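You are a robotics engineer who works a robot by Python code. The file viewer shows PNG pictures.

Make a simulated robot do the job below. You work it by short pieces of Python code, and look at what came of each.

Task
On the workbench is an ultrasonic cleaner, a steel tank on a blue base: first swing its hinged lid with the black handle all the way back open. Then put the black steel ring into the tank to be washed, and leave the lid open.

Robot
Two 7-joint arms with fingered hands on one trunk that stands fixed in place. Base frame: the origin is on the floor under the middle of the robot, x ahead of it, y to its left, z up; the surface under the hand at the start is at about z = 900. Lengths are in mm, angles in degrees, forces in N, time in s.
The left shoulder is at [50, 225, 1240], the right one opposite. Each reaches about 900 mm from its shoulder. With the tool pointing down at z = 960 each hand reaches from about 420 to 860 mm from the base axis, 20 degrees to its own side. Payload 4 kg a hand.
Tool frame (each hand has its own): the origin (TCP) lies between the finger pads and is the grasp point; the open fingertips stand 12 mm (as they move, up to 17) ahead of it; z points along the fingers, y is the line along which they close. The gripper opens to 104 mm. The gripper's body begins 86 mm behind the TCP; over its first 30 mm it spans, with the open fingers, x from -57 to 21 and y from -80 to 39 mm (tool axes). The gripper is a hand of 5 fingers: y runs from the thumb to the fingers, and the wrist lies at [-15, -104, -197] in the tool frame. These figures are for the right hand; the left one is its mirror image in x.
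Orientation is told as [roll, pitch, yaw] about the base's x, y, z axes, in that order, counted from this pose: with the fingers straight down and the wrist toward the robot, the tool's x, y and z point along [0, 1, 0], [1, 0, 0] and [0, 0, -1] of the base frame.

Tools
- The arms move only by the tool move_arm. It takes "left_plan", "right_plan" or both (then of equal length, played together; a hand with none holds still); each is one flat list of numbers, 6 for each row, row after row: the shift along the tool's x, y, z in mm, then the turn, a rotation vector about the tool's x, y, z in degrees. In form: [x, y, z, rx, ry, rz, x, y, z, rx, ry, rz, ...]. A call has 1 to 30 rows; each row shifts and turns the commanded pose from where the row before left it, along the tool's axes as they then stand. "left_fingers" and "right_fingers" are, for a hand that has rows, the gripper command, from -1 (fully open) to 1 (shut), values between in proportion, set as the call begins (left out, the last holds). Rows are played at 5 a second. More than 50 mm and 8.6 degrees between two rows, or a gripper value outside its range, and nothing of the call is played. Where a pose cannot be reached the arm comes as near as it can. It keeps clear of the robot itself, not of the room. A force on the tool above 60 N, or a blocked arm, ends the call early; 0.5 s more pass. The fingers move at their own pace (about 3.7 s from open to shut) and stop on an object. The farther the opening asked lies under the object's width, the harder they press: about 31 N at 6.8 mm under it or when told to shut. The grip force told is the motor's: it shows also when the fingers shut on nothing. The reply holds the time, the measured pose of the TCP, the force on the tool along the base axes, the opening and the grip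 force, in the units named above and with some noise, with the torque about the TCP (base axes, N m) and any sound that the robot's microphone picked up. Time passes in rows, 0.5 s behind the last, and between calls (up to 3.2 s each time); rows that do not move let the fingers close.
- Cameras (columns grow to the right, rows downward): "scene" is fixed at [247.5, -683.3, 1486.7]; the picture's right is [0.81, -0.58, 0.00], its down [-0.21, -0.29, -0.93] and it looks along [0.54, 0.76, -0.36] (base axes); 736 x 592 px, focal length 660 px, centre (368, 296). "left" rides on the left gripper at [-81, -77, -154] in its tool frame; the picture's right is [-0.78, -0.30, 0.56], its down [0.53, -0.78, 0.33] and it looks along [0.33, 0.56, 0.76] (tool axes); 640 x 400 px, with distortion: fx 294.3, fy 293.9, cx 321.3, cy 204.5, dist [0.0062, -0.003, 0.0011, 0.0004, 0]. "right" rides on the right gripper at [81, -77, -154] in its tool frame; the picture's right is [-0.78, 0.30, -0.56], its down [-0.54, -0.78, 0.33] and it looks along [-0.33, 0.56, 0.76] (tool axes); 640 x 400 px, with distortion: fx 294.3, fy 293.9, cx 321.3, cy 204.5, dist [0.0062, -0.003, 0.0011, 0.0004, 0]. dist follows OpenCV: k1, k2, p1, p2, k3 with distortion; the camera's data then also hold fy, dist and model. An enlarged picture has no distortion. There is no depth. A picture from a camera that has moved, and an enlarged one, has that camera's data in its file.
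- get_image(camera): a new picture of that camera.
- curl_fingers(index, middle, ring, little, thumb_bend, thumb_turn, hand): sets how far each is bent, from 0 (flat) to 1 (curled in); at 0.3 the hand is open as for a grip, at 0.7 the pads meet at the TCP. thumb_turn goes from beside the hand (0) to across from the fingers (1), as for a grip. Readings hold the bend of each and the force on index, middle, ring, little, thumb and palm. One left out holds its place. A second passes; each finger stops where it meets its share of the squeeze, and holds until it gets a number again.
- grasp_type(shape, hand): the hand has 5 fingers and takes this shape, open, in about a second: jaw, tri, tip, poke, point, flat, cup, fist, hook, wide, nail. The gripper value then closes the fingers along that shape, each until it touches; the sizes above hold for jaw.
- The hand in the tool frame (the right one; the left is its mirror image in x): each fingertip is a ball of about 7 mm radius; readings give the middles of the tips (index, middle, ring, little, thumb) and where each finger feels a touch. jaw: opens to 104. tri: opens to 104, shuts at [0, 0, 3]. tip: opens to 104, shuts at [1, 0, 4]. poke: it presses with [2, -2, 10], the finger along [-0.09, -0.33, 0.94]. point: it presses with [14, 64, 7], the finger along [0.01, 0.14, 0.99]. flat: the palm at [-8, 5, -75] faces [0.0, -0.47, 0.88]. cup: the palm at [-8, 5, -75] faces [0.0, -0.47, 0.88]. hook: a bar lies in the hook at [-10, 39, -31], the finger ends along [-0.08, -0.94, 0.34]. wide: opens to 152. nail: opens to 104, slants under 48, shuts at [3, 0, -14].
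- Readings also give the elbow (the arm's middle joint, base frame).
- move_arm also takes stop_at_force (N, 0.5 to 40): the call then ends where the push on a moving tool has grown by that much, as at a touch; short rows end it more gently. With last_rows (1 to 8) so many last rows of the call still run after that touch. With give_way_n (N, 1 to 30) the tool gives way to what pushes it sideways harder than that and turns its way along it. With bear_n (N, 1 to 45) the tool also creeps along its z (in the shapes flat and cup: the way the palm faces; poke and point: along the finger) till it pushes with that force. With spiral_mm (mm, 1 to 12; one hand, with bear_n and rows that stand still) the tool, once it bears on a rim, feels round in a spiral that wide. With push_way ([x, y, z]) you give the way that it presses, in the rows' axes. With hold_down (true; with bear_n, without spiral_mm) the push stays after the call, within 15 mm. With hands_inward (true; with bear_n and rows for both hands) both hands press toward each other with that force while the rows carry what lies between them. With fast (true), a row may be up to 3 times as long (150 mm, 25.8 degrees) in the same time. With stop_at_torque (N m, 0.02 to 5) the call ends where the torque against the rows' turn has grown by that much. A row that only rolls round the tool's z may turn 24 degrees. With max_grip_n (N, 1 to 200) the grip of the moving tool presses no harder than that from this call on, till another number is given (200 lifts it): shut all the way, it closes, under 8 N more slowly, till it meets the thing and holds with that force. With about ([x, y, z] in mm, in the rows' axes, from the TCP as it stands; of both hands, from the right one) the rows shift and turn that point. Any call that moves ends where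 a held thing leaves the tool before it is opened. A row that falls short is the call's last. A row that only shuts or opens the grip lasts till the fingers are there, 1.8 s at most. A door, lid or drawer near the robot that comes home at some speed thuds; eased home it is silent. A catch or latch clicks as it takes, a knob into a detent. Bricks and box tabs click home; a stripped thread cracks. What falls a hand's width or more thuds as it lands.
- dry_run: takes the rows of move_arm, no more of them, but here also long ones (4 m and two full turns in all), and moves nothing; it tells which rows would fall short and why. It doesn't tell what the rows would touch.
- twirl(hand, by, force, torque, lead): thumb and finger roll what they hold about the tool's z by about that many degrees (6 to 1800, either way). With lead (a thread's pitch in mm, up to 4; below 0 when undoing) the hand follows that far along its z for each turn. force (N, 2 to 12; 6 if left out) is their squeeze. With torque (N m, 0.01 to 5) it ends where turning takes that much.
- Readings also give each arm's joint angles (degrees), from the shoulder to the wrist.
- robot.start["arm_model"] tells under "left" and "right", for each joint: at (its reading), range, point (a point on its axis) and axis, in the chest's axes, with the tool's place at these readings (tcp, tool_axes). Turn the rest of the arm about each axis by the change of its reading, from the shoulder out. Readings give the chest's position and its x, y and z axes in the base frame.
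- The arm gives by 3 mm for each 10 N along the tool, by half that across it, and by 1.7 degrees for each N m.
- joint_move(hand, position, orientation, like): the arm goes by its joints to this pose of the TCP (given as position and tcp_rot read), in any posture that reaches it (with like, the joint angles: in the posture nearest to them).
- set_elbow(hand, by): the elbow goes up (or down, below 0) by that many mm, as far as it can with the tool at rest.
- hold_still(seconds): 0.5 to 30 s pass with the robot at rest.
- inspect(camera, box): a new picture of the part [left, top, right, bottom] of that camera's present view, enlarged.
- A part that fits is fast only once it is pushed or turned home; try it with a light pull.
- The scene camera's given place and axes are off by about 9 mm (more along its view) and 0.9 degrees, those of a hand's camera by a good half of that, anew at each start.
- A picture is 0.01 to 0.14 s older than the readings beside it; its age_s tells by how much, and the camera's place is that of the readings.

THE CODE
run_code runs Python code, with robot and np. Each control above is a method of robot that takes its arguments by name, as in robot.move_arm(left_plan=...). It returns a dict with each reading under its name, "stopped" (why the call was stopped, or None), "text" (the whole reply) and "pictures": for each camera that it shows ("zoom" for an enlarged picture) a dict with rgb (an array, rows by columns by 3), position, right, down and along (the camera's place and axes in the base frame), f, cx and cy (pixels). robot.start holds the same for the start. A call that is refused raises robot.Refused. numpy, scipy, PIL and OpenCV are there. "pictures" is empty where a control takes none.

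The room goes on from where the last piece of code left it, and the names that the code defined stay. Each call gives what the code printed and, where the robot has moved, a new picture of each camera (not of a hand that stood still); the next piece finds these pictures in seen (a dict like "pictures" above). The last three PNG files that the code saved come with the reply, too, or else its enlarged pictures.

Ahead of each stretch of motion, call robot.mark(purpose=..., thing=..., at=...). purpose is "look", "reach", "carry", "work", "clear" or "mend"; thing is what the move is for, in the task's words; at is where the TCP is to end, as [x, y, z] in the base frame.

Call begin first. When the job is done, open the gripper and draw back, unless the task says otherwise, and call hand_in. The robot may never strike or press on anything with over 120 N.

Request:
begin()

```text
The code runs in /workdir/runs/start0.
clock: 0.0
left_position: [551.2, 226.9, 1393.5]
left_tcp_rot: [0.0, 0.0, -0.1]
left_ft_force: [0.4, -0.7, 0.6]
left_ft_torque: [0.0, 0.02, 0.03]
left_width: 103.7
left_finger_force: 0.0
left_shape: jaw
left_bend: [0.3, 0.3, 0.3, 0.3, 0.3, 0.97]
left_finger forces: [0.0, 0.0, 0.0, 0.0, 0.0, 0.0]
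left_fingertips: [[-6.6, 58.2, 3.2], [10.6, 58.9, 4.7], [27.7, 60.2, 0.0], [42.4, 56.7, -18.9], [0.0, -58.6, 2.2]]
left_joint angles: [127.9, 42.6, -84.7, 84.7, -89.9, 96.0, -137.8]
left_elbow: [264.2, 446.8, 1408.6]
right_position: [488.3, -191.7, 1422.4]
right_tcp_rot: [0.1, 0.1, -0.1]
right_ft_force: [0.8, 0.2, -0.7]
right_ft_torque: [-0.01, -0.01, 0.01]
right_width: 103.7
right_finger_force: 0.1
right_shape: jaw
right_bend: [0.3, 0.3, 0.3, 0.3, 0.3, 0.97]
right_finger forces: [0.0, 0.1, 0.0, 0.0, 0.0, 0.0]
right_fingertips: [[6.2, 57.9, 2.3], [-11.1, 58.2, 4.3], [-28.1, 58.2, 0.2], [-42.0, 56.9, -18.7], [-0.1, -58.5, 2.1]]
right_joint angles: [142.2, 41.6, -94.9, 90.9, 101.4, -95.0, 49.4]
right_elbow: [218.1, -442.9, 1455.1]
chest position: [-0.5, 0.1, 1240.8]
chest axes: [[1.0, 0.0, 0.0], [0.0, 1.0, 0.0], [0.0, 0.0, 1.0]]
at 0 s; pictures: scene, right, left
```

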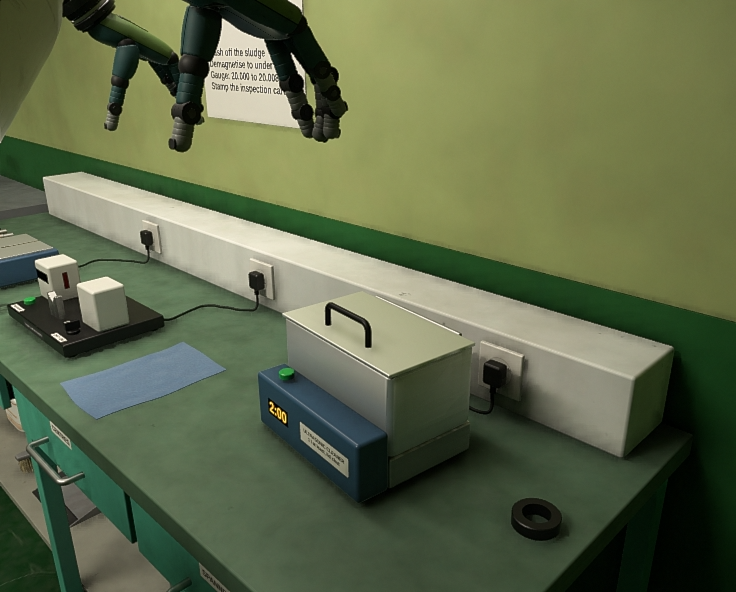

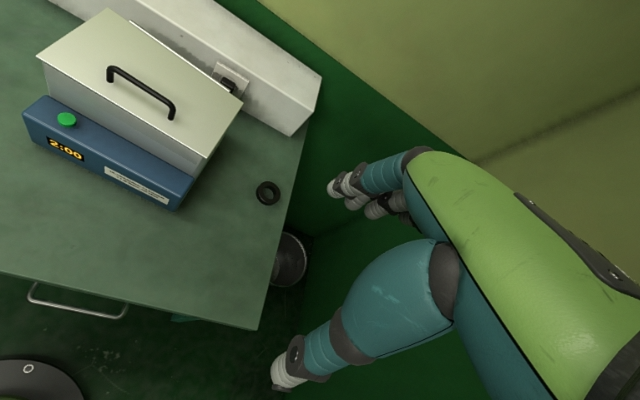

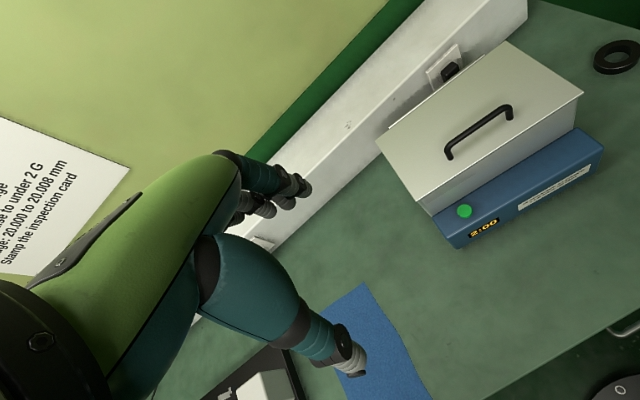

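```python
import numpy as np, cv2, json
from PIL import Image
S=robot.start
print(S.keys())
for k,p in S['pictures'].items():
    print(k,{a:(b if a!='rgb' else b.shape) for a,b in p.items()})
print(S['arm_model'])
z1=robot.inspect(camera='scene',box=[240,260,520,510])
z2=robot.inspect(camera='right',box=[0,0,300,230])
z3=robot.inspect(camera='left',box=[360,20,640,260])
for z in (z1,z2,z3):
    print({a:(b if a!='rgb' else b.shape) for a,b in z['pictures']['zoom'].items()})
```

```text
dict_keys(['stopped', 'text', 'clock', 'left_position', 'left_tcp_rot', 'left_ft_force', 'left_ft_torque', 'left_width', 'left_finger_force', 'left_shape', 'left_bend', 'left_finger forces', 'left_fingertips', 'left_joint angles', 'left_elbow', 'right_position', 'right_tcp_rot', 'right_ft_force', 'right_ft_torque', 'right_width', 'right_finger_force', 'right_shape', 'right_bend', 'right_finger forces', 'right_fingertips', 'right_joint angles', 'right_elbow', 'chest position', 'chest axes', 'pictures', 'arm_model'])
scene {'position': array([ 247.5, -683.3, 1486.7]), 'right': array([ 0.814 , -0.5809,  0.    ]), 'down': array([-0.2082, -0.2918, -0.9335]), 'along': array([ 0.5423,  0.7599, -0.3585]), 'f': 660.4, 'cx': 368.0, 'cy': 296.0, 'age_s': 0.08, 'rgb': (592, 736, 3)}
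right {'position': array([ 411.6, -111.3, 1577.4]), 'right': array([ 0.2954, -0.7768,  0.5562]), 'down': array([-0.7768, -0.5342, -0.3336]), 'along': array([ 0.5562, -0.3334, -0.7612]), 'f': 294.3, 'cx': 321.3, 'cy': 204.5, 'fy': 293.9, 'dist': array([ 0.0062, -0.003 ,  0.0011,  0.0004,  0.    ]), 'model': 'radial', 'age_s': 0.044, 'rgb': (400, 640, 3)}
left {'position': array([ 474. ,  144.8, 1547.3]), 'right': array([-0.2947, -0.7765, -0.5569]), 'down': array([-0.7764,  0.5344, -0.3342]), 'along': array([ 0.5571,  0.3338, -0.7604]), 'f': 294.3, 'cx': 321.3, 'cy': 204.5, 'fy': 293.9, 'dist': array([ 0.0062, -0.003 ,  0.0011,  0.0004,  0.    ]), 'model': 'radial', 'age_s': 0.033, 'rgb': (400, 640, 3)}
{'left': {'at': [127.94, 42.61, -84.68, 84.7, -89.85, 95.99, -137.84], 'range': [[-66.0, 170.0], [-23.0, 147.0], [-147.0, 147.0], [2.0, 144.0], [-164.0, 164.0], [-115.0, 115.0], [-172.0, 172.0]], 'point': [[50.0, 155.0, 0.0], [50.0, 225.0, 0.0], [110.9, 296.1, 47.5], [262.6, 447.3, 168.1], [328.9, 391.7, 231.9], [447.0, 242.0, 350.3], [480.1, 242.0, 306.3]], 'axis': [[0.0, -1.0, 0.0], [-0.6148, 0.0, 0.7887], [-0.5804, -0.6771, -0.4525], [0.6617, -0.0682, -0.7467], [-0.5263, 0.6671, -0.5273], [0.5358, 0.7417, 0.4035], [-0.6018, 0.0002, 0.7987]], 'slides': [False, False, False, False, False, False, False], 'tcp': [551.4, 227.0, 153.0], 'tool_axes': [[-0.0004, 1.0, -0.0005], [1.0, 0.0004, -0.0001], [-0.0001, -0.0005, -1.0]]}, 'right': {'at': [142.17, 41.59, -94.94, 90.91, 101.41, -94.96, 49.4], 'range': [[-66.0, 170.0], [-23.0, 147.0], [-147.0, 147.0], [2.0, 144.0], [-164.0, 164.0], [-115.0, 115.0], [-172.0, 172.0]], 'point': [[50.0, -155.0, 0.0], [50.0, -225.0, 0.0], [98.2, -294.7, 62.0], [220.0, -442.4, 216.1], [278.6, -375.7, 276.7], [383.2, -206.2, 380.0], [416.3, -206.1,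 336.0]], 'axis': [[0.0, -1.0, 0.0], [0.7899, 0.0, -0.6133], [0.4587, -0.6638, 0.5907], [-0.7519, 0.0644, 0.6562], [0.4663, 0.7555, 0.4602], [0.6056, -0.6518, 0.4564], [0.602, 0.0002, -0.7985]], 'slides': [False, False, False, False, False, False, False], 'tcp': [487.7, -191.1, 182.8], 'tool_axes': [[0.001, 1.0, 0.001], [1.0, -0.001, 0.0003], [0.0003, 0.001, -1.0]]}}
{'position': array([ 247.5, -683.3, 1486.7]), 'right': array([ 0.814 , -0.5809,  0.    ]), 'down': array([-0.2082, -0.2918, -0.9335]), 'along': array([ 0.5423,  0.7599, -0.3585]), 'f': 1563.8, 'cx': 339.6, 'cy': 85.2, 'age_s': 0.08, 'rgb': (592, 736, 3)}
{'position': array([ 411.6, -111.3, 1577.4]), 'right': array([ 0.2954, -0.7768,  0.5562]), 'down': array([-0.7768, -0.5342, -0.3336]), 'along': array([ 0.5562, -0.3334, -0.7612]), 'f': 505.6, 'cx': 572.9, 'cy': 352.9, 'age_s': 0.044, 'rgb': (397, 640, 3)}
{'position': array([ 474. ,  144.8, 1547.3]), 'right': array([-0.2947, -0.7765, -0.5569]), 'down': array([-0.7764,  0.5344, -0.3342]), 'along': array([ 0.5571,  0.3338, -0.7604]), 'f': 485.6, 'cx': 89.6, 'cy': 305.1, 'age_s': 0.033, 'rgb': (397, 640, 3)}
at 0 s; pictures: 002_zoom.png, 003_zoom.png, 004_zoom.png
```

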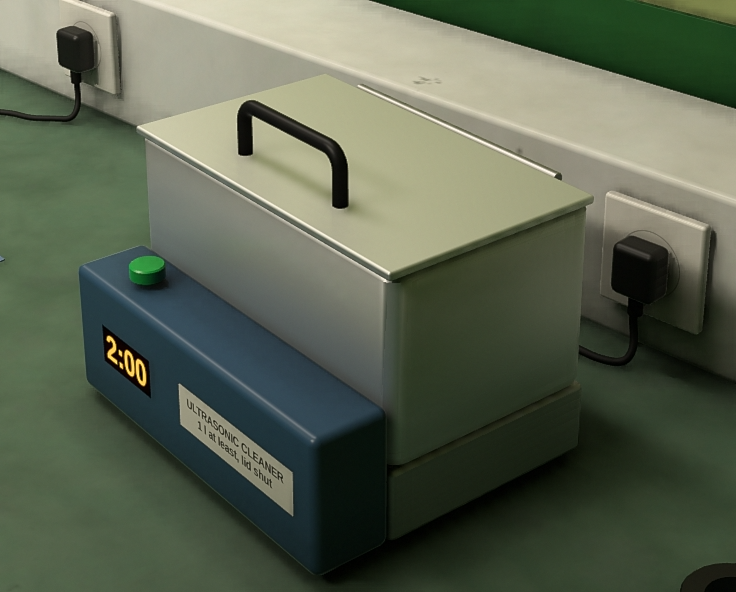

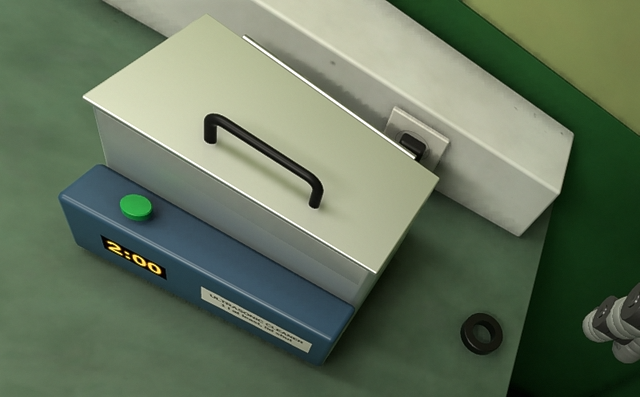

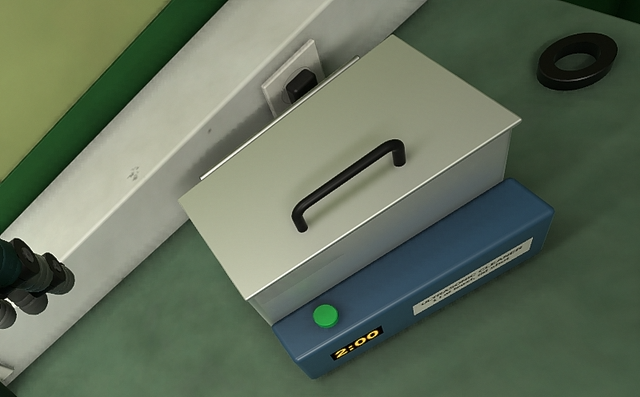

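```python
Z={'s':z1['pictures']['zoom'],'r':z2['pictures']['zoom'],'l':z3['pictures']['zoom']}
def ray(p,u,v):
    if 'dist' in p:
        K=np.array([[p['f'],0,p['cx']],[0,p['fy'],p['cy']],[0,0,1]])
        x,y=cv2.undistortPoints(np.array([[[u,v]]],float),K,np.array(p['dist']))[0,0]
    else:
        x,y=(u-p['cx'])/p['f'],(v-p['cy'])/p['f']
    d=x*np.array(p['right'])+y*np.array(p['down'])+np.array(p['along'])
    return np.array(p['position'],float),d/np.linalg.norm(d)
def proj(p,X):
    d=np.array(X,float)-p['position']
    c=np.array([d@p['right'],d@p['down'],d@p['along']])
    return np.array([p['cx']+p['f']*c[0]/c[2],p['cy']+p.get('fy',p['f'])*c[1]/c[2]])
def tri(rays):
    A=np.zeros((3,3));b=np.zeros(3)
    for o,d in rays:
        M=np.eye(3)-np.outer(d,d);A+=M;b+=M@o
    X=np.linalg.solve(A,b)
    return X,[round(float(np.linalg.norm(np.cross(X-o,d))),1) for o,d in rays]
def onz(p,u,v,z):
    o,d=ray(p,u,v);return o+d*(z-o[2])/d[2]
F={'FL':[(137,127),(83,97),(247,299)],'FR':[(391,275),(376,273),(521,120)],'BR':[(593,195),(439,178),(393,34)],'BL':[(324,74),(208,14),(179,200)],
'footL':[(245,152),(210,140),(302,228)],'footR':[(340,205),(314,205),(400,162)],'hingeL':[(359,86),(245,36),(202,177)],'hingeR':[(560,176),(416,159),(358,58)],'btn':[(147,265),(135,205),(326,315)]}
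np.set_printoptions(precision=1,suppress=True)
for k,v in F.items():
    rs=[ray(Z[c],*uv) for c,uv in zip('srl',v)]
    print(k,*tri(rs),'| hands only',*tri(rs[1:]))
z4=robot.inspect(camera='scene',box=[475,470,598,569])
z5=robot.inspect(camera='right',box=[215,160,322,227])
z6=robot.inspect(camera='left',box=[533,20,640,87])
```

```text
FL [ 701.2  184.5 1086.8] [2.6, 3.8, 4.9] | hands only [ 696.3  181.3 1098.1] [3.3, 3.3]
FR [ 712.5  -82.8 1085.8] [2.1, 1.1, 3.1] | hands only [ 713.3  -83.1 1086.5] [2.1, 2.1]
BR [ 870.5  -76.5 1089.8] [3.1, 0.3, 3.0] | hands only [ 869.9  -76.4 1092.6] [1.4, 1.4]
BL [ 859.4  190.3 1089.1] [3.6, 2.3, 3.4] | hands only [ 853.5  187.5 1098.5] [1.0, 1.0]
footL [ 735.7  102.9 1088. ] [2.4, 2.3, 4.4] | hands only [ 733.7  102.1 1093.5] [3.0, 3.0]
footR [ 739.2    2.1 1088.2] [2.5, 1.4, 3.8] | hands only [ 739.1    2.  1090.6] [2.6, 2.6]
hingeL [ 865.2  155.  1090.2] [4.2, 2.9, 4.4] | hands only [ 857.3  152.2 1102.1] [1.7, 1.7]
hingeR [ 875.   -42.4 1087.6] [2.3, 0.5, 2.2] | hands only [ 876.7  -42.9 1087.4] [1.1, 1.1]
btn [ 674.3  130.1 1013.4] [1.6, 4.0, 4.6] | hands only [ 670.9  128.6 1023.1] [3.7, 3.7]
at 0 s; pictures: 005_zoom.png, 006_zoom.png, 007_zoom.png
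```

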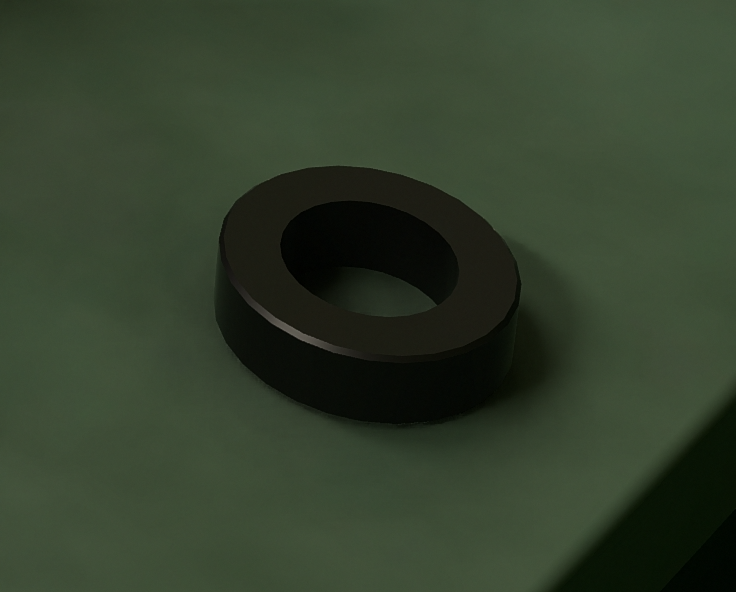

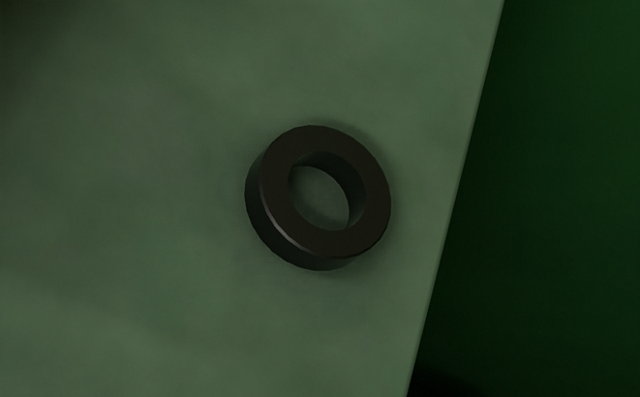

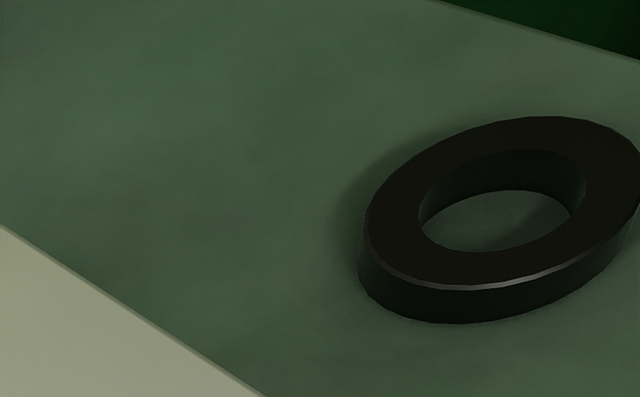

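```python
ZR=[z['pictures']['zoom'] for z in (z4,z5,z6)]
rs=[ray(p,*uv) for p,uv in zip(ZR,[(369.5,258.5),(327,191),(503,200)])]
print(tri(rs),tri(rs[:2]),tri(rs[1:]))
Xr,_=tri(rs)
for uv in [(220,240),(521,285),(340,166),(395,361),(280,245),(459,270)]:
    q=onz(ZR[0],*uv,Xr[2]);c=onz(ZR[0],369.5,258.5,Xr[2]);print(q,np.linalg.norm(q-c))
q=onz(ZR[0],395,361,Xr[2])
for h in (10,15,18,20,22,25): print(h,proj(ZR[0],q-[0,0,h]))
# trunking & wall
P=S['pictures']
print('trunk top front right corner',tri([ray(P['scene'],634,378),ray(Z['r'],561,191)]))
print('trunk top back right corner',tri([ray(P['scene'],674,346),ray(Z['r'],574,133)]))
print('trunk bottom front right corner',tri([ray(P['scene'],623,458),ray(Z['r'],520,236)]))
z7=robot.inspect(camera='scene',box=[290,275,413,374])
z8=robot.inspect(camera='scene',box=[390,290,513,389])
z9=robot.inspect(camera='right',box=[90,55,197,122])
```

```text
(array([ 829. , -246.1,  922.3]), [2.6, 1.3, 3.3]) (array([ 826.5, -246.4,  922.8]), [1.0, 1.0]) (array([ 832.1, -248. ,  919.5]), [2.1, 2.1])
[ 804.  -223.3  922.3] 31.46273434462646
[ 845.4 -270.6  922.3] 31.375205154039286
[ 844.3 -221.5  922.3] 30.86867840547182
[ 805.3 -270.8  922.3] 31.993823239375264
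[ 813.4 -232.   922.3] 18.785352579644783
[ 838.4 -259.8  922.3] 18.630306088588444
10 [390.5 399.6]
15 [388.3 418.9]
18 [386.9 430.4]
20 [386.1 438. ]
22 [385.2 445.7]
25 [383.8 457.1]
trunk top front right corner (array([1042.8, -224.6, 1044.3]), [4.1, 4.1])
trunk top back right corner (array([1182.9, -199.4, 1044.8]), [2.2, 2.2])
trunk bottom front right corner (array([1043.6, -226.2,  908.7]), [2.3, 2.3])
at 0 s; pictures: 008_zoom.png, 009_zoom.png, 010_zoom.png
```

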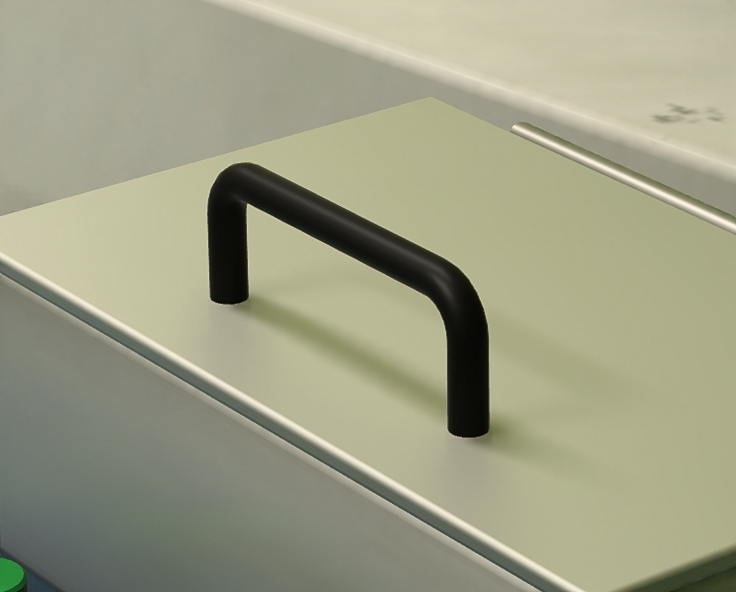

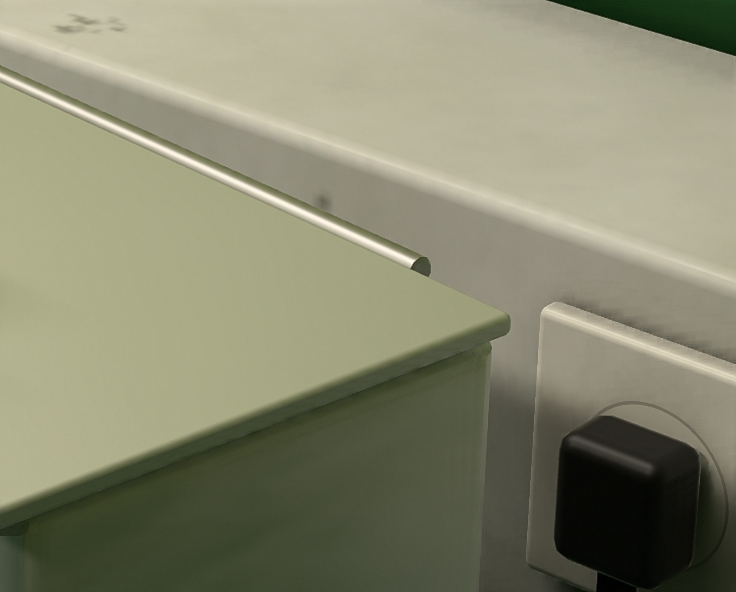

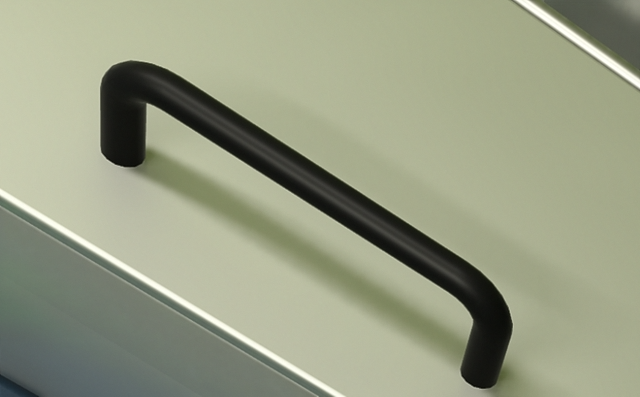

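```python
za=robot.inspect(camera='scene',box=[150,0,360,169])
zb=robot.inspect(camera='scene',box=[60,0,230,137])
zc=robot.inspect(camera='left',box=[425,95,532,162])
```

```text
at 0 s; pictures: 011_zoom.png, 012_zoom.png, 013_zoom.png
```

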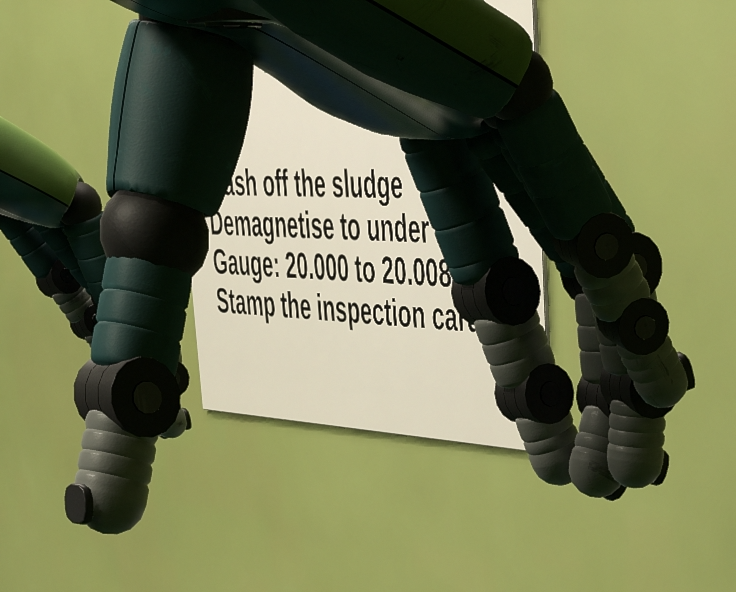

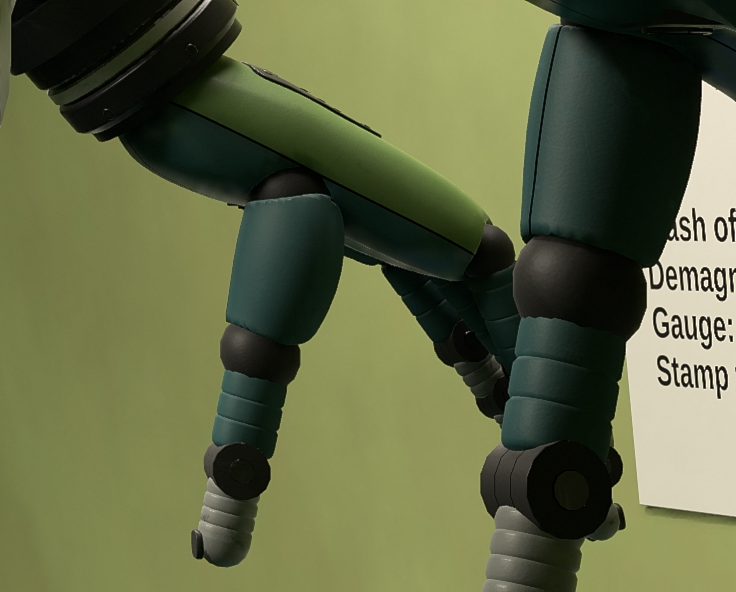

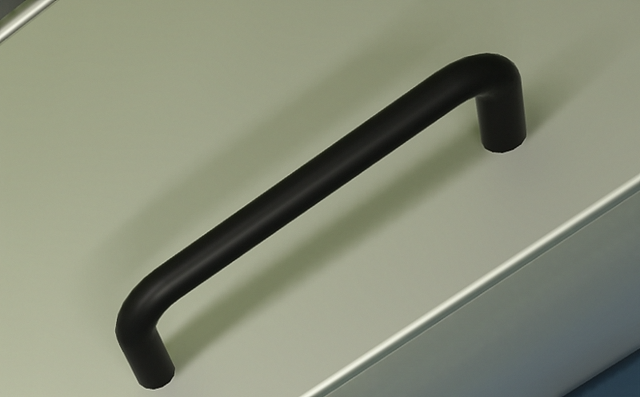

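```python
from scipy.spatial.transform import Rotation as Rot
R0=np.array([[0,1,0],[1,0,0],[0,0,-1]],float).T
def Rof(rpy): return Rot.from_euler('xyz',rpy,degrees=True).as_matrix()@R0
def tips(r,h): return np.array(r[h+'_position'])+np.array(r[h+'_fingertips'])@Rof(r[h+'_tcp_rot']).T
zd=robot.inspect(camera='left',box=[180,140,420,390])
ze=robot.inspect(camera='right',box=[240,140,480,400])
for z,h,n in ((zd,'left','a'),(ze,'right','b'),(za,'right','c')):
    p=z['pictures']['zoom'];im=cv2.resize(p['rgb'],None,fx=2,fy=2,interpolation=cv2.INTER_CUBIC)
    for t in tips(S,h):
        uv=proj(p,t);r=7*p['f']/((t-p['position'])@p['along'])
        print(n,uv,r)
        cv2.circle(im,tuple(int(round(a*2)) for a in uv),int(r*2),(255,0,0),1)
    Image.fromarray(im).save(f'tips_{n}.png')
```

```text
a [330.3  76.3] 14.88619174077645
a [304.8  96. ] 14.408799215240627
a [272.3 109.3] 14.228848043316571
a [223.3 118.7] 14.970292984846838
a [406.2 346.7] 20.934177334894827
b [281.3  73.3] 14.351249967267902
b [305.2  93.4] 13.879377643692687
b [335.  108.7] 13.724576478224554
b [381.5 113.6] 14.379011057558706
b [204.8 332.2] 20.132176962368163
c [575.3 441.6] 28.706002314291666
c [614.1 457.2] 29.34436475846858
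c [652.6 446.7] 30.13035190765228
c [680.1 367. ] 31.177702822970517
c [124.2 479.7] 32.63432584684289
at 0 s; pictures: tips_a.png, tips_b.png, tips_c.png
```

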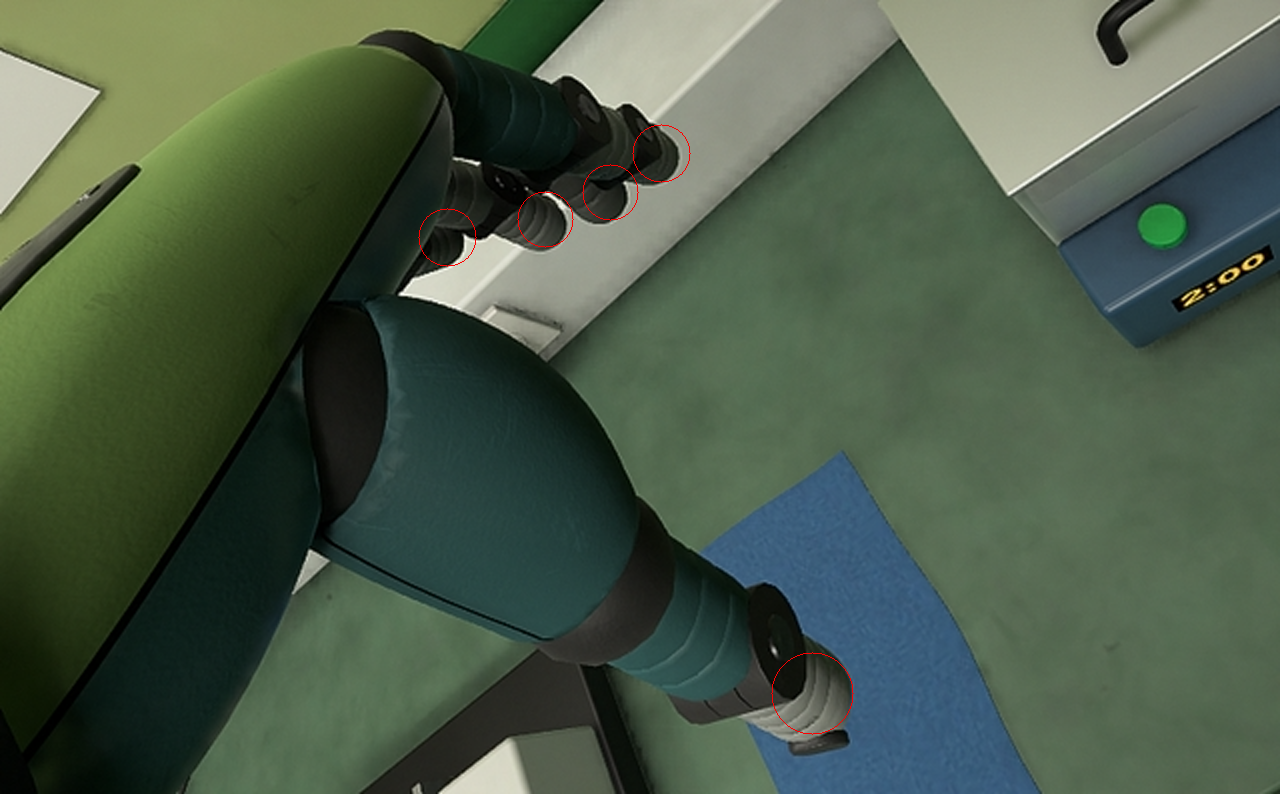

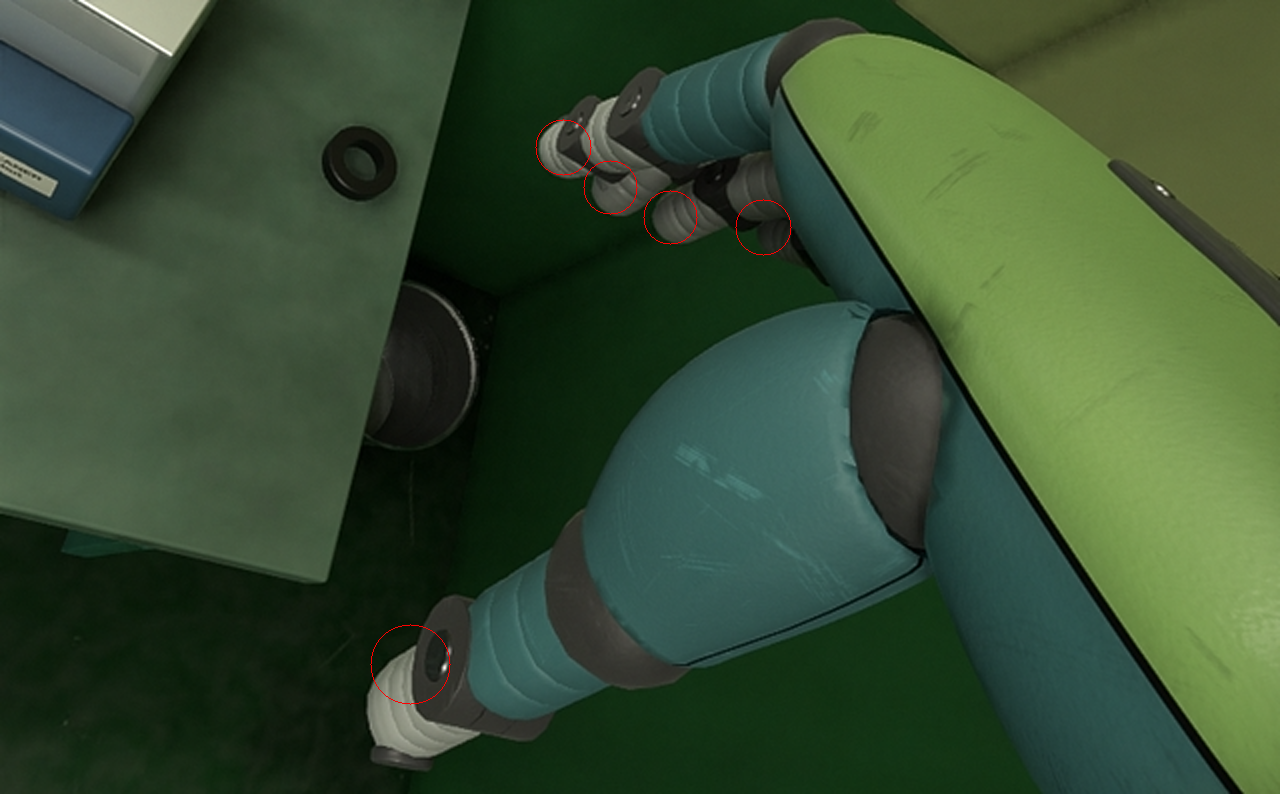

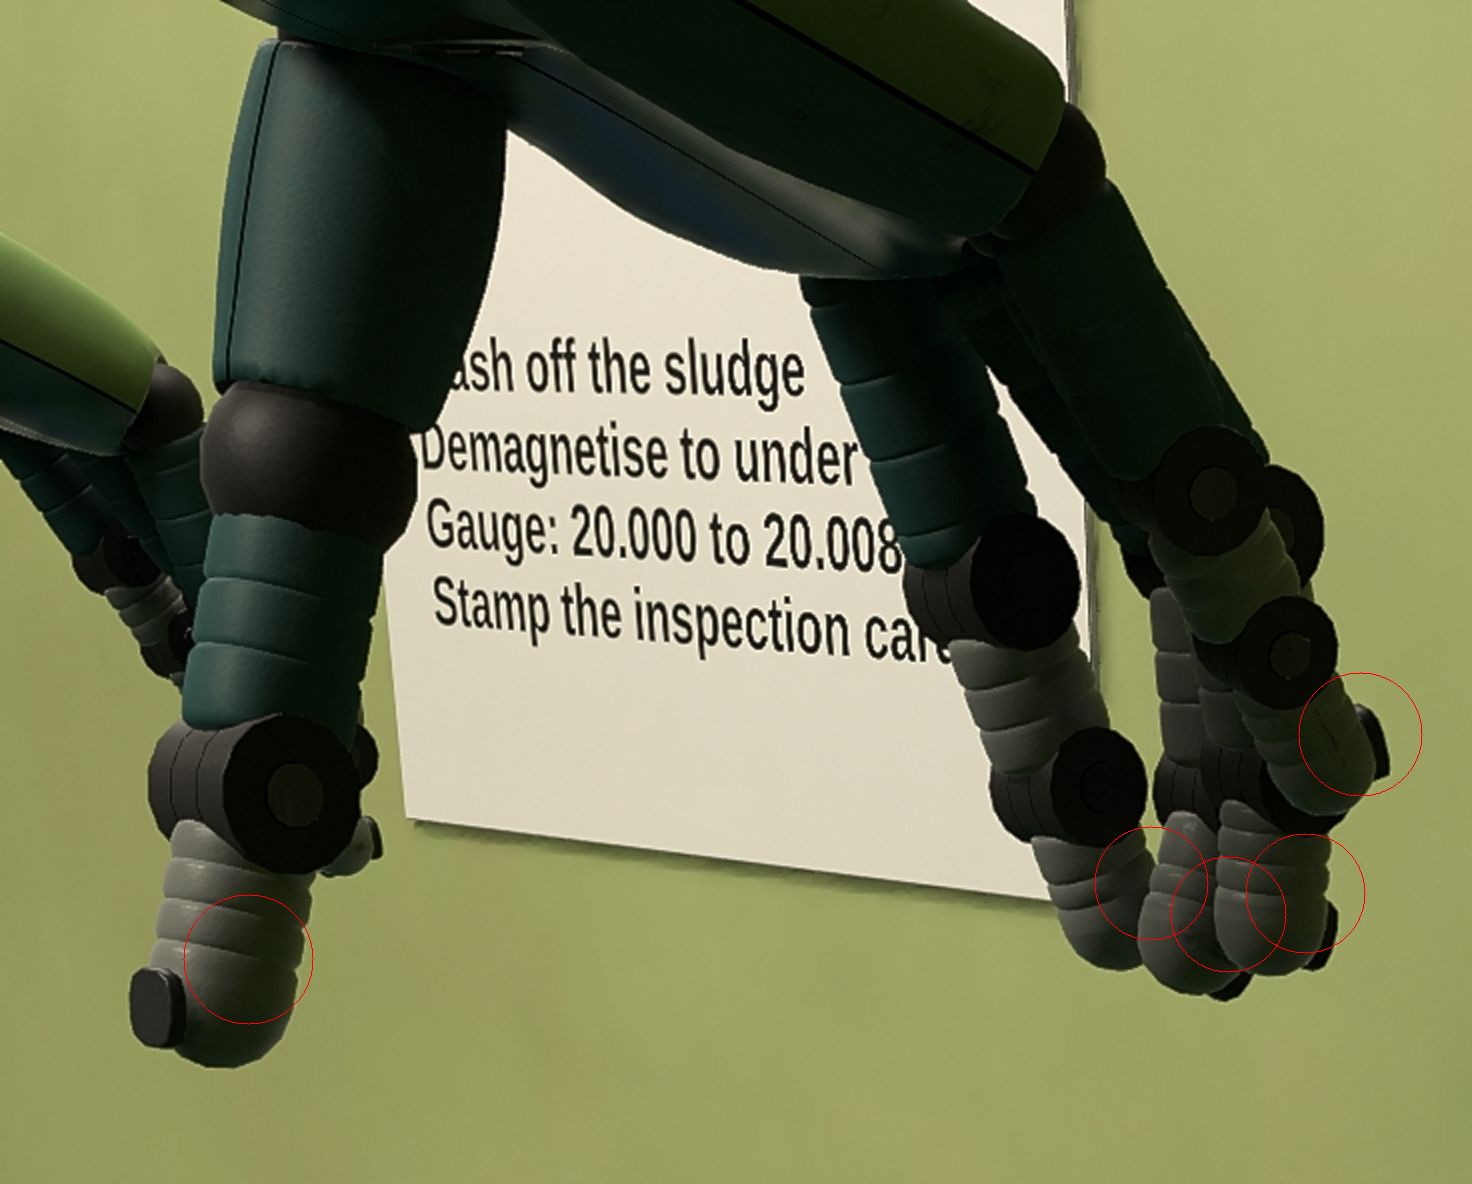

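```python
from scipy.optimize import least_squares
zp=lambda z:z['pictures']['zoom']
# camera corrections are in the camera's own axes
def corr(p,c):
    A=np.array([p['right'],p['down'],p['along']],float).T
    q=dict(p);q['position']=np.array(p['position'])+A@c[:3]
    B=A@Rot.from_rotvec(np.radians(c[3:])).as_matrix()
    q['right'],q['down'],q['along']=B.T
    return q
names=['hx','hy','hz','yaw','W','D','ub','uh','wh','nh','wg','ng']
m0=np.array([870,56,1088,2.4,133,163,4,133,50,37,99,0.])
def lidpt(m,u,w,n,th=0):
    a=np.radians(m[3]);ex=np.array([np.cos(a),np.sin(a),0]);ey=np.array([-np.sin(a),np.cos(a),0]);ez=np.array([0,0,1.])
    t=np.radians(th);U=-ex*np.cos(t)+ez*np.sin(t);N=ex*np.sin(t)+ez*np.cos(t)
    return m[:3]+ez*m[11]+u*U+w*ey+(n-m[11])*N
def feat(m,k):
    W,D,ub,uh,wh,nh,wg,ng=m[4:]
    return lidpt(m,*{'FL':(D,W,0),'FR':(D,-W,0),'BR':(ub,-W,0),'BL':(ub,W,0),'footL':(uh,wh,0),'footR':(uh,-wh,0),'hingeL':(0,wg,ng),'hingeR':(0,-wg,ng),'barL':(uh,wh,nh),'barR':(uh,-wh,nh)}[k])
obs=[] # cam, pic, kind, key, uv, sigma
for k in ['FL','FR','BR','BL','hingeL','hingeR']:
    for c,uv in zip('srl',F[k]): obs.append((c,Z[c],'m',k,uv,1.2))
obs+=[('s',zp(z7),'m','footL',(229.5,296),2),('s',zp(z7),'m','footR',(469,428),2),('r',zp(z9),'m','footL',(123,150),2),('r',zp(z9),'m','footR',(481,371),2),('l',zp(zc),'m','footL',(155,372),2),('l',zp(zc),'m','footR',(504,137),2),('s',zp(z8),'m','hingeR',(421,268),2)]
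obs+=[('s',zp(z7),'line',('barL','barR'),(280,195),2),('s',zp(z7),'line',('barL','barR'),(410,262),2),('r',zp(z9),'line',('barL','barR'),(200,113),2),('r',zp(z9),'line',('barL','barR'),(430,259),2),('l',zp(zc),'line',('barL','barR'),(200,256),2),('l',zp(zc),'line',('barL','barR'),(420,106),2)]
for t,uv in zip(tips(S,'right'),[(1112,915),(1193,940),(1272,921),(1322,762),(223,1000)]): obs.append(('s',zp(za),'fix',t,np.array(uv)/2,6))
obs.append(('s',zp(zb),'fix',tips(S,'left')[4],(226,543),5))
for t,uv in zip(tips(S,'left'),[(650,156),(600,197),(539,224),(440,243),(808,706)]): obs.append(('l',zp(zd),'fix',t,np.array(uv)/2,4))
for t,uv in zip(tips(S,'right'),[(566,151),(618,190),(676,220),(778,234),(412,714)]): obs.append(('r',zp(ze),'fix',t,np.array(uv)/2,4))
free={'ring':np.array([829,-246,920.]),'btn':np.array([674,130,1013.])}
for c,p,uv in zip('srl',ZR,[(369.5,258.5),(327,191),(503,200)]): obs.append((c,p,'free','ring',uv,3))
for c,uv in zip('srl',F['btn']): obs.append((c,Z[c],'free','btn',uv,1.5))
def solve():
    fk=list(free)
    def un(x): return {c:x[6*i:6*i+6] for i,c in enumerate('srl')},x[18:30],{k:x[30+3*i:33+3*i] for i,k in enumerate(fk)}
    def res(x):
        C,m,fr=un(x);r=[]
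        for c,p,kind,k,uv,s in obs:
            q=corr(p,C[c])
            if kind=='line':
                a,b=proj(q,feat(m,k[0])),proj(q,feat(m,k[1]));d=(b-a)/np.linalg.norm(b-a);e=np.array(uv)-a
                r.append((d[0]*e[1]-d[1]*e[0])/s)
            else:
                X=feat(m,k) if kind=='m' else (k if kind=='fix' else fr[k])
                r+=list((proj(q,X)-uv)/s)
        r+=list(C['s']/[5,5,8,.55,.55,.55])+list(C['r']/[3,3,4,.33,.33,.33])+list(C['l']/[3,3,4,.33,.33,.33])
        return np.array(r)
    x0=np.r_[np.zeros(18),m0,np.concatenate([free[k] for k in fk])]
    s=least_squares(res,x0,loss='soft_l1')
    sd=np.sqrt(np.diag(np.linalg.inv(s.jac.T@s.jac)))
    C,m,fr=un(s.x)
    print('rms',np.sqrt(np.mean(res(s.x)**2)));print({c:np.round(v,2).tolist() for c,v in C.items()})
    print({n:(round(float(a),1),round(float(b),1)) for n,a,b in zip(names,m,sd[18:30])});print(fr,sd[30:])
    return C,m,fr
C,m,fr=solve()
print(feat(m,'barL'),feat(m,'barR'))
# finger joints of the right index in the tool frame (plane tool x ~ 8)
q=corr(zp(za),C['s']);Rr=Rof(S['right_tcp_rot']);pr=np.array(S['right_position'])
def ontool(q,uv,x):
    o,d=ray(q,*uv);o=Rr.T@(o-pr);d=Rr.T@d;return o+d*(x-o[0])/d[0]
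for n,uv,x in [('idx tip',(1112,915),6),('idx dip',(1068,787),8),('idx pip',(992,585),11),('lit tip',(1322,762),-42),('lit dip',(1265,655),-43),('lit pip',(1185,492),-44),('lit mcp',(1035,165),-46),('ring dip',(1275,778),-28),('ring pip',(1245,530),-28),('mid dip',(1225,790),-11)]:
    print(n,ontool(q,np.array(uv)/2,x))
```

```text
rms 0.6478968132762339
{'s': [1.02, -2.48, -5.48, -0.05, 0.27, 0.33], 'r': [-0.66, -2.17, 10.31, -0.11, 0.02, 0.24], 'l': [1.41, -1.81, -1.1, -0.2, 0.07, 0.15]}
{'hx': (873.3, 3.2), 'hy': (53.6, 1.6), 'hz': (1087.9, 2.8), 'yaw': (2.0, 0.2), 'W': (133.3, 0.8), 'D': (164.9, 1.5), 'ub': (5.5, 1.0), 'uh': (133.4, 1.3), 'wh': (50.0, 0.4), 'nh': (35.2, 0.6), 'wg': (99.4, 0.7), 'ng': (-1.1, 0.7)}
{'ring': array([ 830.5, -249.1,  919.9]), 'btn': array([ 676.5,  126.6, 1014.3])} [3.6 2.1 4.6 2.5 2.  3.6]
[ 738.2   98.8 1123.1] [ 741.8   -1.1 1123.1]
idx tip [ 6.  57.1  2.6]
idx dip [  8.   52.6 -12.7]
idx pip [ 11.   44.9 -36.3]
lit tip [-42.   56.7 -19.1]
lit dip [-43.   48.7 -31.1]
lit pip [-44.   38.2 -48.6]
lit mcp [-46.   19.8 -81.1]
ring dip [-28.   59.4 -16.2]
ring pip [-28.   56.  -43.6]
mid dip [-11.   63.2 -13.3]
at 0 s; pictures: none, as the robot has not moved
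```

```python
from PIL import ImageDraw
FING={'i':([(31.5,-77),(45,-36.3),(53,-12.7),(58.5,3)],[10,8.7,7.6,7]),
      'm':([(33,-75.5),(61.5,-41),(63.2,-13.3),(59,4.3)],[10,8.7,7.8,7.8]),
      'r':([(33,-77),(56,-43.6),(59.4,-16.2),(59.5,0)],[10,8.5,7.5,7]),
      'l':([(22.5,-80),(38.5,-48.6),(49,-31),(57,-19)],[9,7.5,6.8,6.5]),
      't':([(-33,-95),(-47,-48),(-54,-19),(-59.5,2)],[16,12,9.5,8])}
def digits(w):
    out={}
    for k,(pts,rad) in FING.items():
        pts=np.array(pts,float);v=pts[-1]-pts[0];L=np.linalg.norm(v)
        s=(104-w)/104
        ye={'i':7,'m':7,'r':8,'l':10,'t':-8}[k];y=pts[-1,0]+s*(ye-pts[-1,0])
        a=np.arcsin((y-pts[0,0])/L)-np.arctan2(v[0],v[1])
        M=np.array([[np.cos(a),np.sin(a)],[-np.sin(a),np.cos(a)]])
        p=(pts-pts[0])@M.T+pts[0]
        t=np.linspace(0,3,37)
        out[k]=np.c_[np.interp(t,range(4),p[:,0]),np.interp(t,range(4),p[:,1]),np.interp(t,range(4),rad)]
    t=np.linspace(0,1,12)[:,None]
    out['p']=np.array([28,-79,14])*(1-t)+np.array([-55,-125,22])*t
    return out
def axes2(phi):
    f=np.radians(phi);return np.array([[np.sin(f),np.cos(f)],[np.cos(f),-np.sin(f)]])  # rows: tool y, tool z in (x,z)
def place(rho,psi,phi,w):  # middle fingertip in polar coords about the hinge -> TCP (x,z) rel. hinge
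    tip=rho*np.array([-np.cos(np.radians(psi)),np.sin(np.radians(psi))])
    return tip-digits(w)['m'][-1,:2]@axes2(phi)
def world(tcp,phi,w):
    A=axes2(phi);return {k:np.c_[tcp+v[:,:2]@A,v[:,2]] for k,v in digits(w).items()}
def boxd(P,lo,hi):
    q=np.maximum(np.array(lo)-P[:,:2],P[:,:2]-np.array(hi))
    return (np.linalg.norm(np.maximum(q,0),axis=1)+np.minimum(q.max(1),0)-P[:,2]).min()
UH,NH,DL=133.4,36.3,165.
def clear(Wd,th):
    t=np.radians(th);M=np.array([[-np.cos(t),np.sin(t)],[np.sin(t),np.cos(t)]])
    f=np.vstack([Wd[k] for k in 'imrlp']);f=np.c_[f[:,:2]@M.T,f[:,2]];tb=np.c_[Wd['t'][:,:2]@M.T,Wd['t'][:,2]]
    return (np.linalg.norm(f[:,:2]-[UH,NH],axis=1)-f[:,2]-5).min(),boxd(f,(4,-3),(DL,1.1)),boxd(tb,(4,-3),(DL,1.1))
def body(Wd):
    a=np.vstack(list(Wd.values()));return min(boxd(a,(-162,-190),(-6,-3)),boxd(a,(-220,-190),(-160,-78)))
def j7(tcp,phi):
    p=tcp+np.array([-71.3,-153.3])@axes2(phi)+[873.3,1086.8];return np.linalg.norm([p[0]-50,225-48,p[1]-1240.5])
def interval(Wd,psi):
    ths=np.arange(psi-25,psi+8,.25);c=np.array([clear(Wd,t) for t in ths]);mn=c.min(1)
    ok=(ths>psi-17)&(ths<psi+3);i=np.argmax(np.where(ok,mn,-99))
    if mn[i]<0:return None,None,mn[i],''
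    a=b=i
    while a>0 and mn[a-1]>=0:a-=1
    while b<len(ths)-1 and mn[b+1]>=0:b+=1
    return ths[a],ths[b],mn[i],['bar','fing','thumb'][np.argmin(c[max(a-1,0)])] if a>0 else 'FREE'
def draw(states,fn):
    n=len(states);cols=4;sc=1.25;Wp,Hp=440,380
    im=Image.new('RGB',(Wp*cols,Hp*((n+cols-1)//cols)),'white');d=ImageDraw.Draw(im)
    for i,(tcp,phi,w,th) in enumerate(states):
        ox,oy=(i%cols)*Wp,(i//cols)*Hp;cx=tcp[0]-20
        T=lambda p:(ox+220+(p[0]-cx)*sc,oy+190-(p[1]-tcp[1]+10)*sc)
        for k,v in world(tcp,phi,w).items():
            for x,z,r in v:
                a,b=T((x,z));d.ellipse([a-r*sc,b-r*sc,a+r*sc,b+r*sc],fill={'i':'#88f','m':'#4a4','r':'#aaa','l':'#fa5','t':'#c6c','p':'#799'}[k])
        t=np.radians(th);U=np.array([-np.cos(t),np.sin(t)]);N=np.array([np.sin(t),np.cos(t)])
        d.polygon([T(u*U+n_*N) for u,n_ in[(4,-3),(DL,-3),(DL,1),(4,1)]],fill='red');a,b=T(UH*U+NH*N);d.ellipse([a-5*sc,b-5*sc,a+5*sc,b+5*sc],fill='black')
        d.line([T(p) for p in[(-220,-100),(-220,-78),(-162,-78),(-162,-3),(-6,-3),(-6,-20)]],fill='blue');d.text((ox+5,oy+5),f'th {th:.0f} phi {phi:.0f} w {w}',fill='black')
    im.save(fn)
def check(keys,fn=None):
    st=[]
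    for rho,psi,phi,w in keys:
        tcp=place(rho,psi,phi,w);Wd=world(tcp,phi,w);iv=interval(Wd,psi)
        ex=[interval(world(place(rho+e,psi,phi,w),phi,w),psi) for e in(-4,4)]
        f=lambda iv:f'[{iv[0]},{iv[1]}] c{iv[2]:.1f} {iv[3]}'
        print((rho,psi,phi,w),'tcp',tcp,f(iv),'| -4:',f(ex[0]),'| +4:',f(ex[1]),'| body %.0f j7 %.0f'%(body(Wd),j7(tcp,phi)))
        st.append((tcp,phi,w,max(0,iv[0] if iv[0] is not None else psi-7)))
    if fn:draw(st,fn)
check([(127,6,35,80),(127,20,40,80),(128,35,48,80),(129,50,58,80),(129,65,64,52),(130,80,68,24),(131,90,68,24),(134,96,64,24),(142,100,58,24),(150,104,52,24),(155,108,46,24),(158,112,40,24)],'plan.png')
```

```text
(127, 6, 35, 80) tcp [-159.2  -21.1] [None,None] c-0.6  | -4: [None,None] c-1.9  | +4: [1.25,2.0] c0.8 bar | body 7 j7 548
(127, 20, 40, 80) tcp [-155.1   12.1] [15.0,15.75] c1.1 bar | -4: [15.75,15.75] c0.2 bar | +4: [14.0,16.0] c2.2 bar | body 12 j7 544
(128, 35, 48, 80) tcp [-144.6   47.4] [28.75,31.0] c2.4 bar | -4: [29.5,30.75] c1.5 bar | +4: [27.75,31.0] c3.8 bar | body 13 j7 554
(129, 50, 58, 80) tcp [-126.6   80.1] [43.0,46.0] c3.5 bar | -4: [43.75,45.75] c2.5 bar | +4: [42.0,46.0] c4.7 bar | body 46 j7 583
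(129, 65, 64, 52) tcp [-87.9 110. ] [58.0,60.75] c3.5 bar | -4: [58.75,60.25] c2.1 bar | +4: [57.0,61.0] c4.6 bar | body 85 j7 633
(130, 80, 68, 24) tcp [-42.9 127.6] [72.5,74.75] c2.9 bar | -4: [73.5,74.5] c1.6 bar | +4: [71.75,75.25] c4.5 bar | body 111 j7 686
(131, 90, 68, 24) tcp [-20.3 130.6] [81.5,82.75] c1.6 bar | -4: [82.0,82.0] c0.3 bar | +4: [81.0,83.25] c3.1 bar | body 114 j7 708
(134, 96, 64, 24) tcp [ -6.2 131.5] [86.5,86.75] c0.3 bar | -4: [None,None] c-1.0  | +4: [86.25,87.5] c1.9 bar | body 114 j7 713
(142, 100, 58, 24) tcp [  4.7 135.9] [None,None] c-0.3  | -4: [None,None] c-1.2  | +4: [91.0,91.5] c0.7 thumb | body 116 j7 713
(150, 104, 52, 24) tcp [ 16.9 139.6] [None,None] c-2.5  | -4: [None,None] c-3.8  | +4: [None,None] c-1.0  | body 119 j7 715
(155, 108, 46, 24) tcp [ 29.2 139.4] [None,None] c-3.4  | -4: [None,None] c-3.6  | +4: [None,None] c-3.2  | body 120 j7 718
(158, 112, 40, 24) tcp [ 41.4 136.6] [None,None] c-3.2  | -4: [None,None] c-3.4  | +4: [None,None] c-3.0  | body 119 j7 724
at 0 s; pictures: plan.png
```

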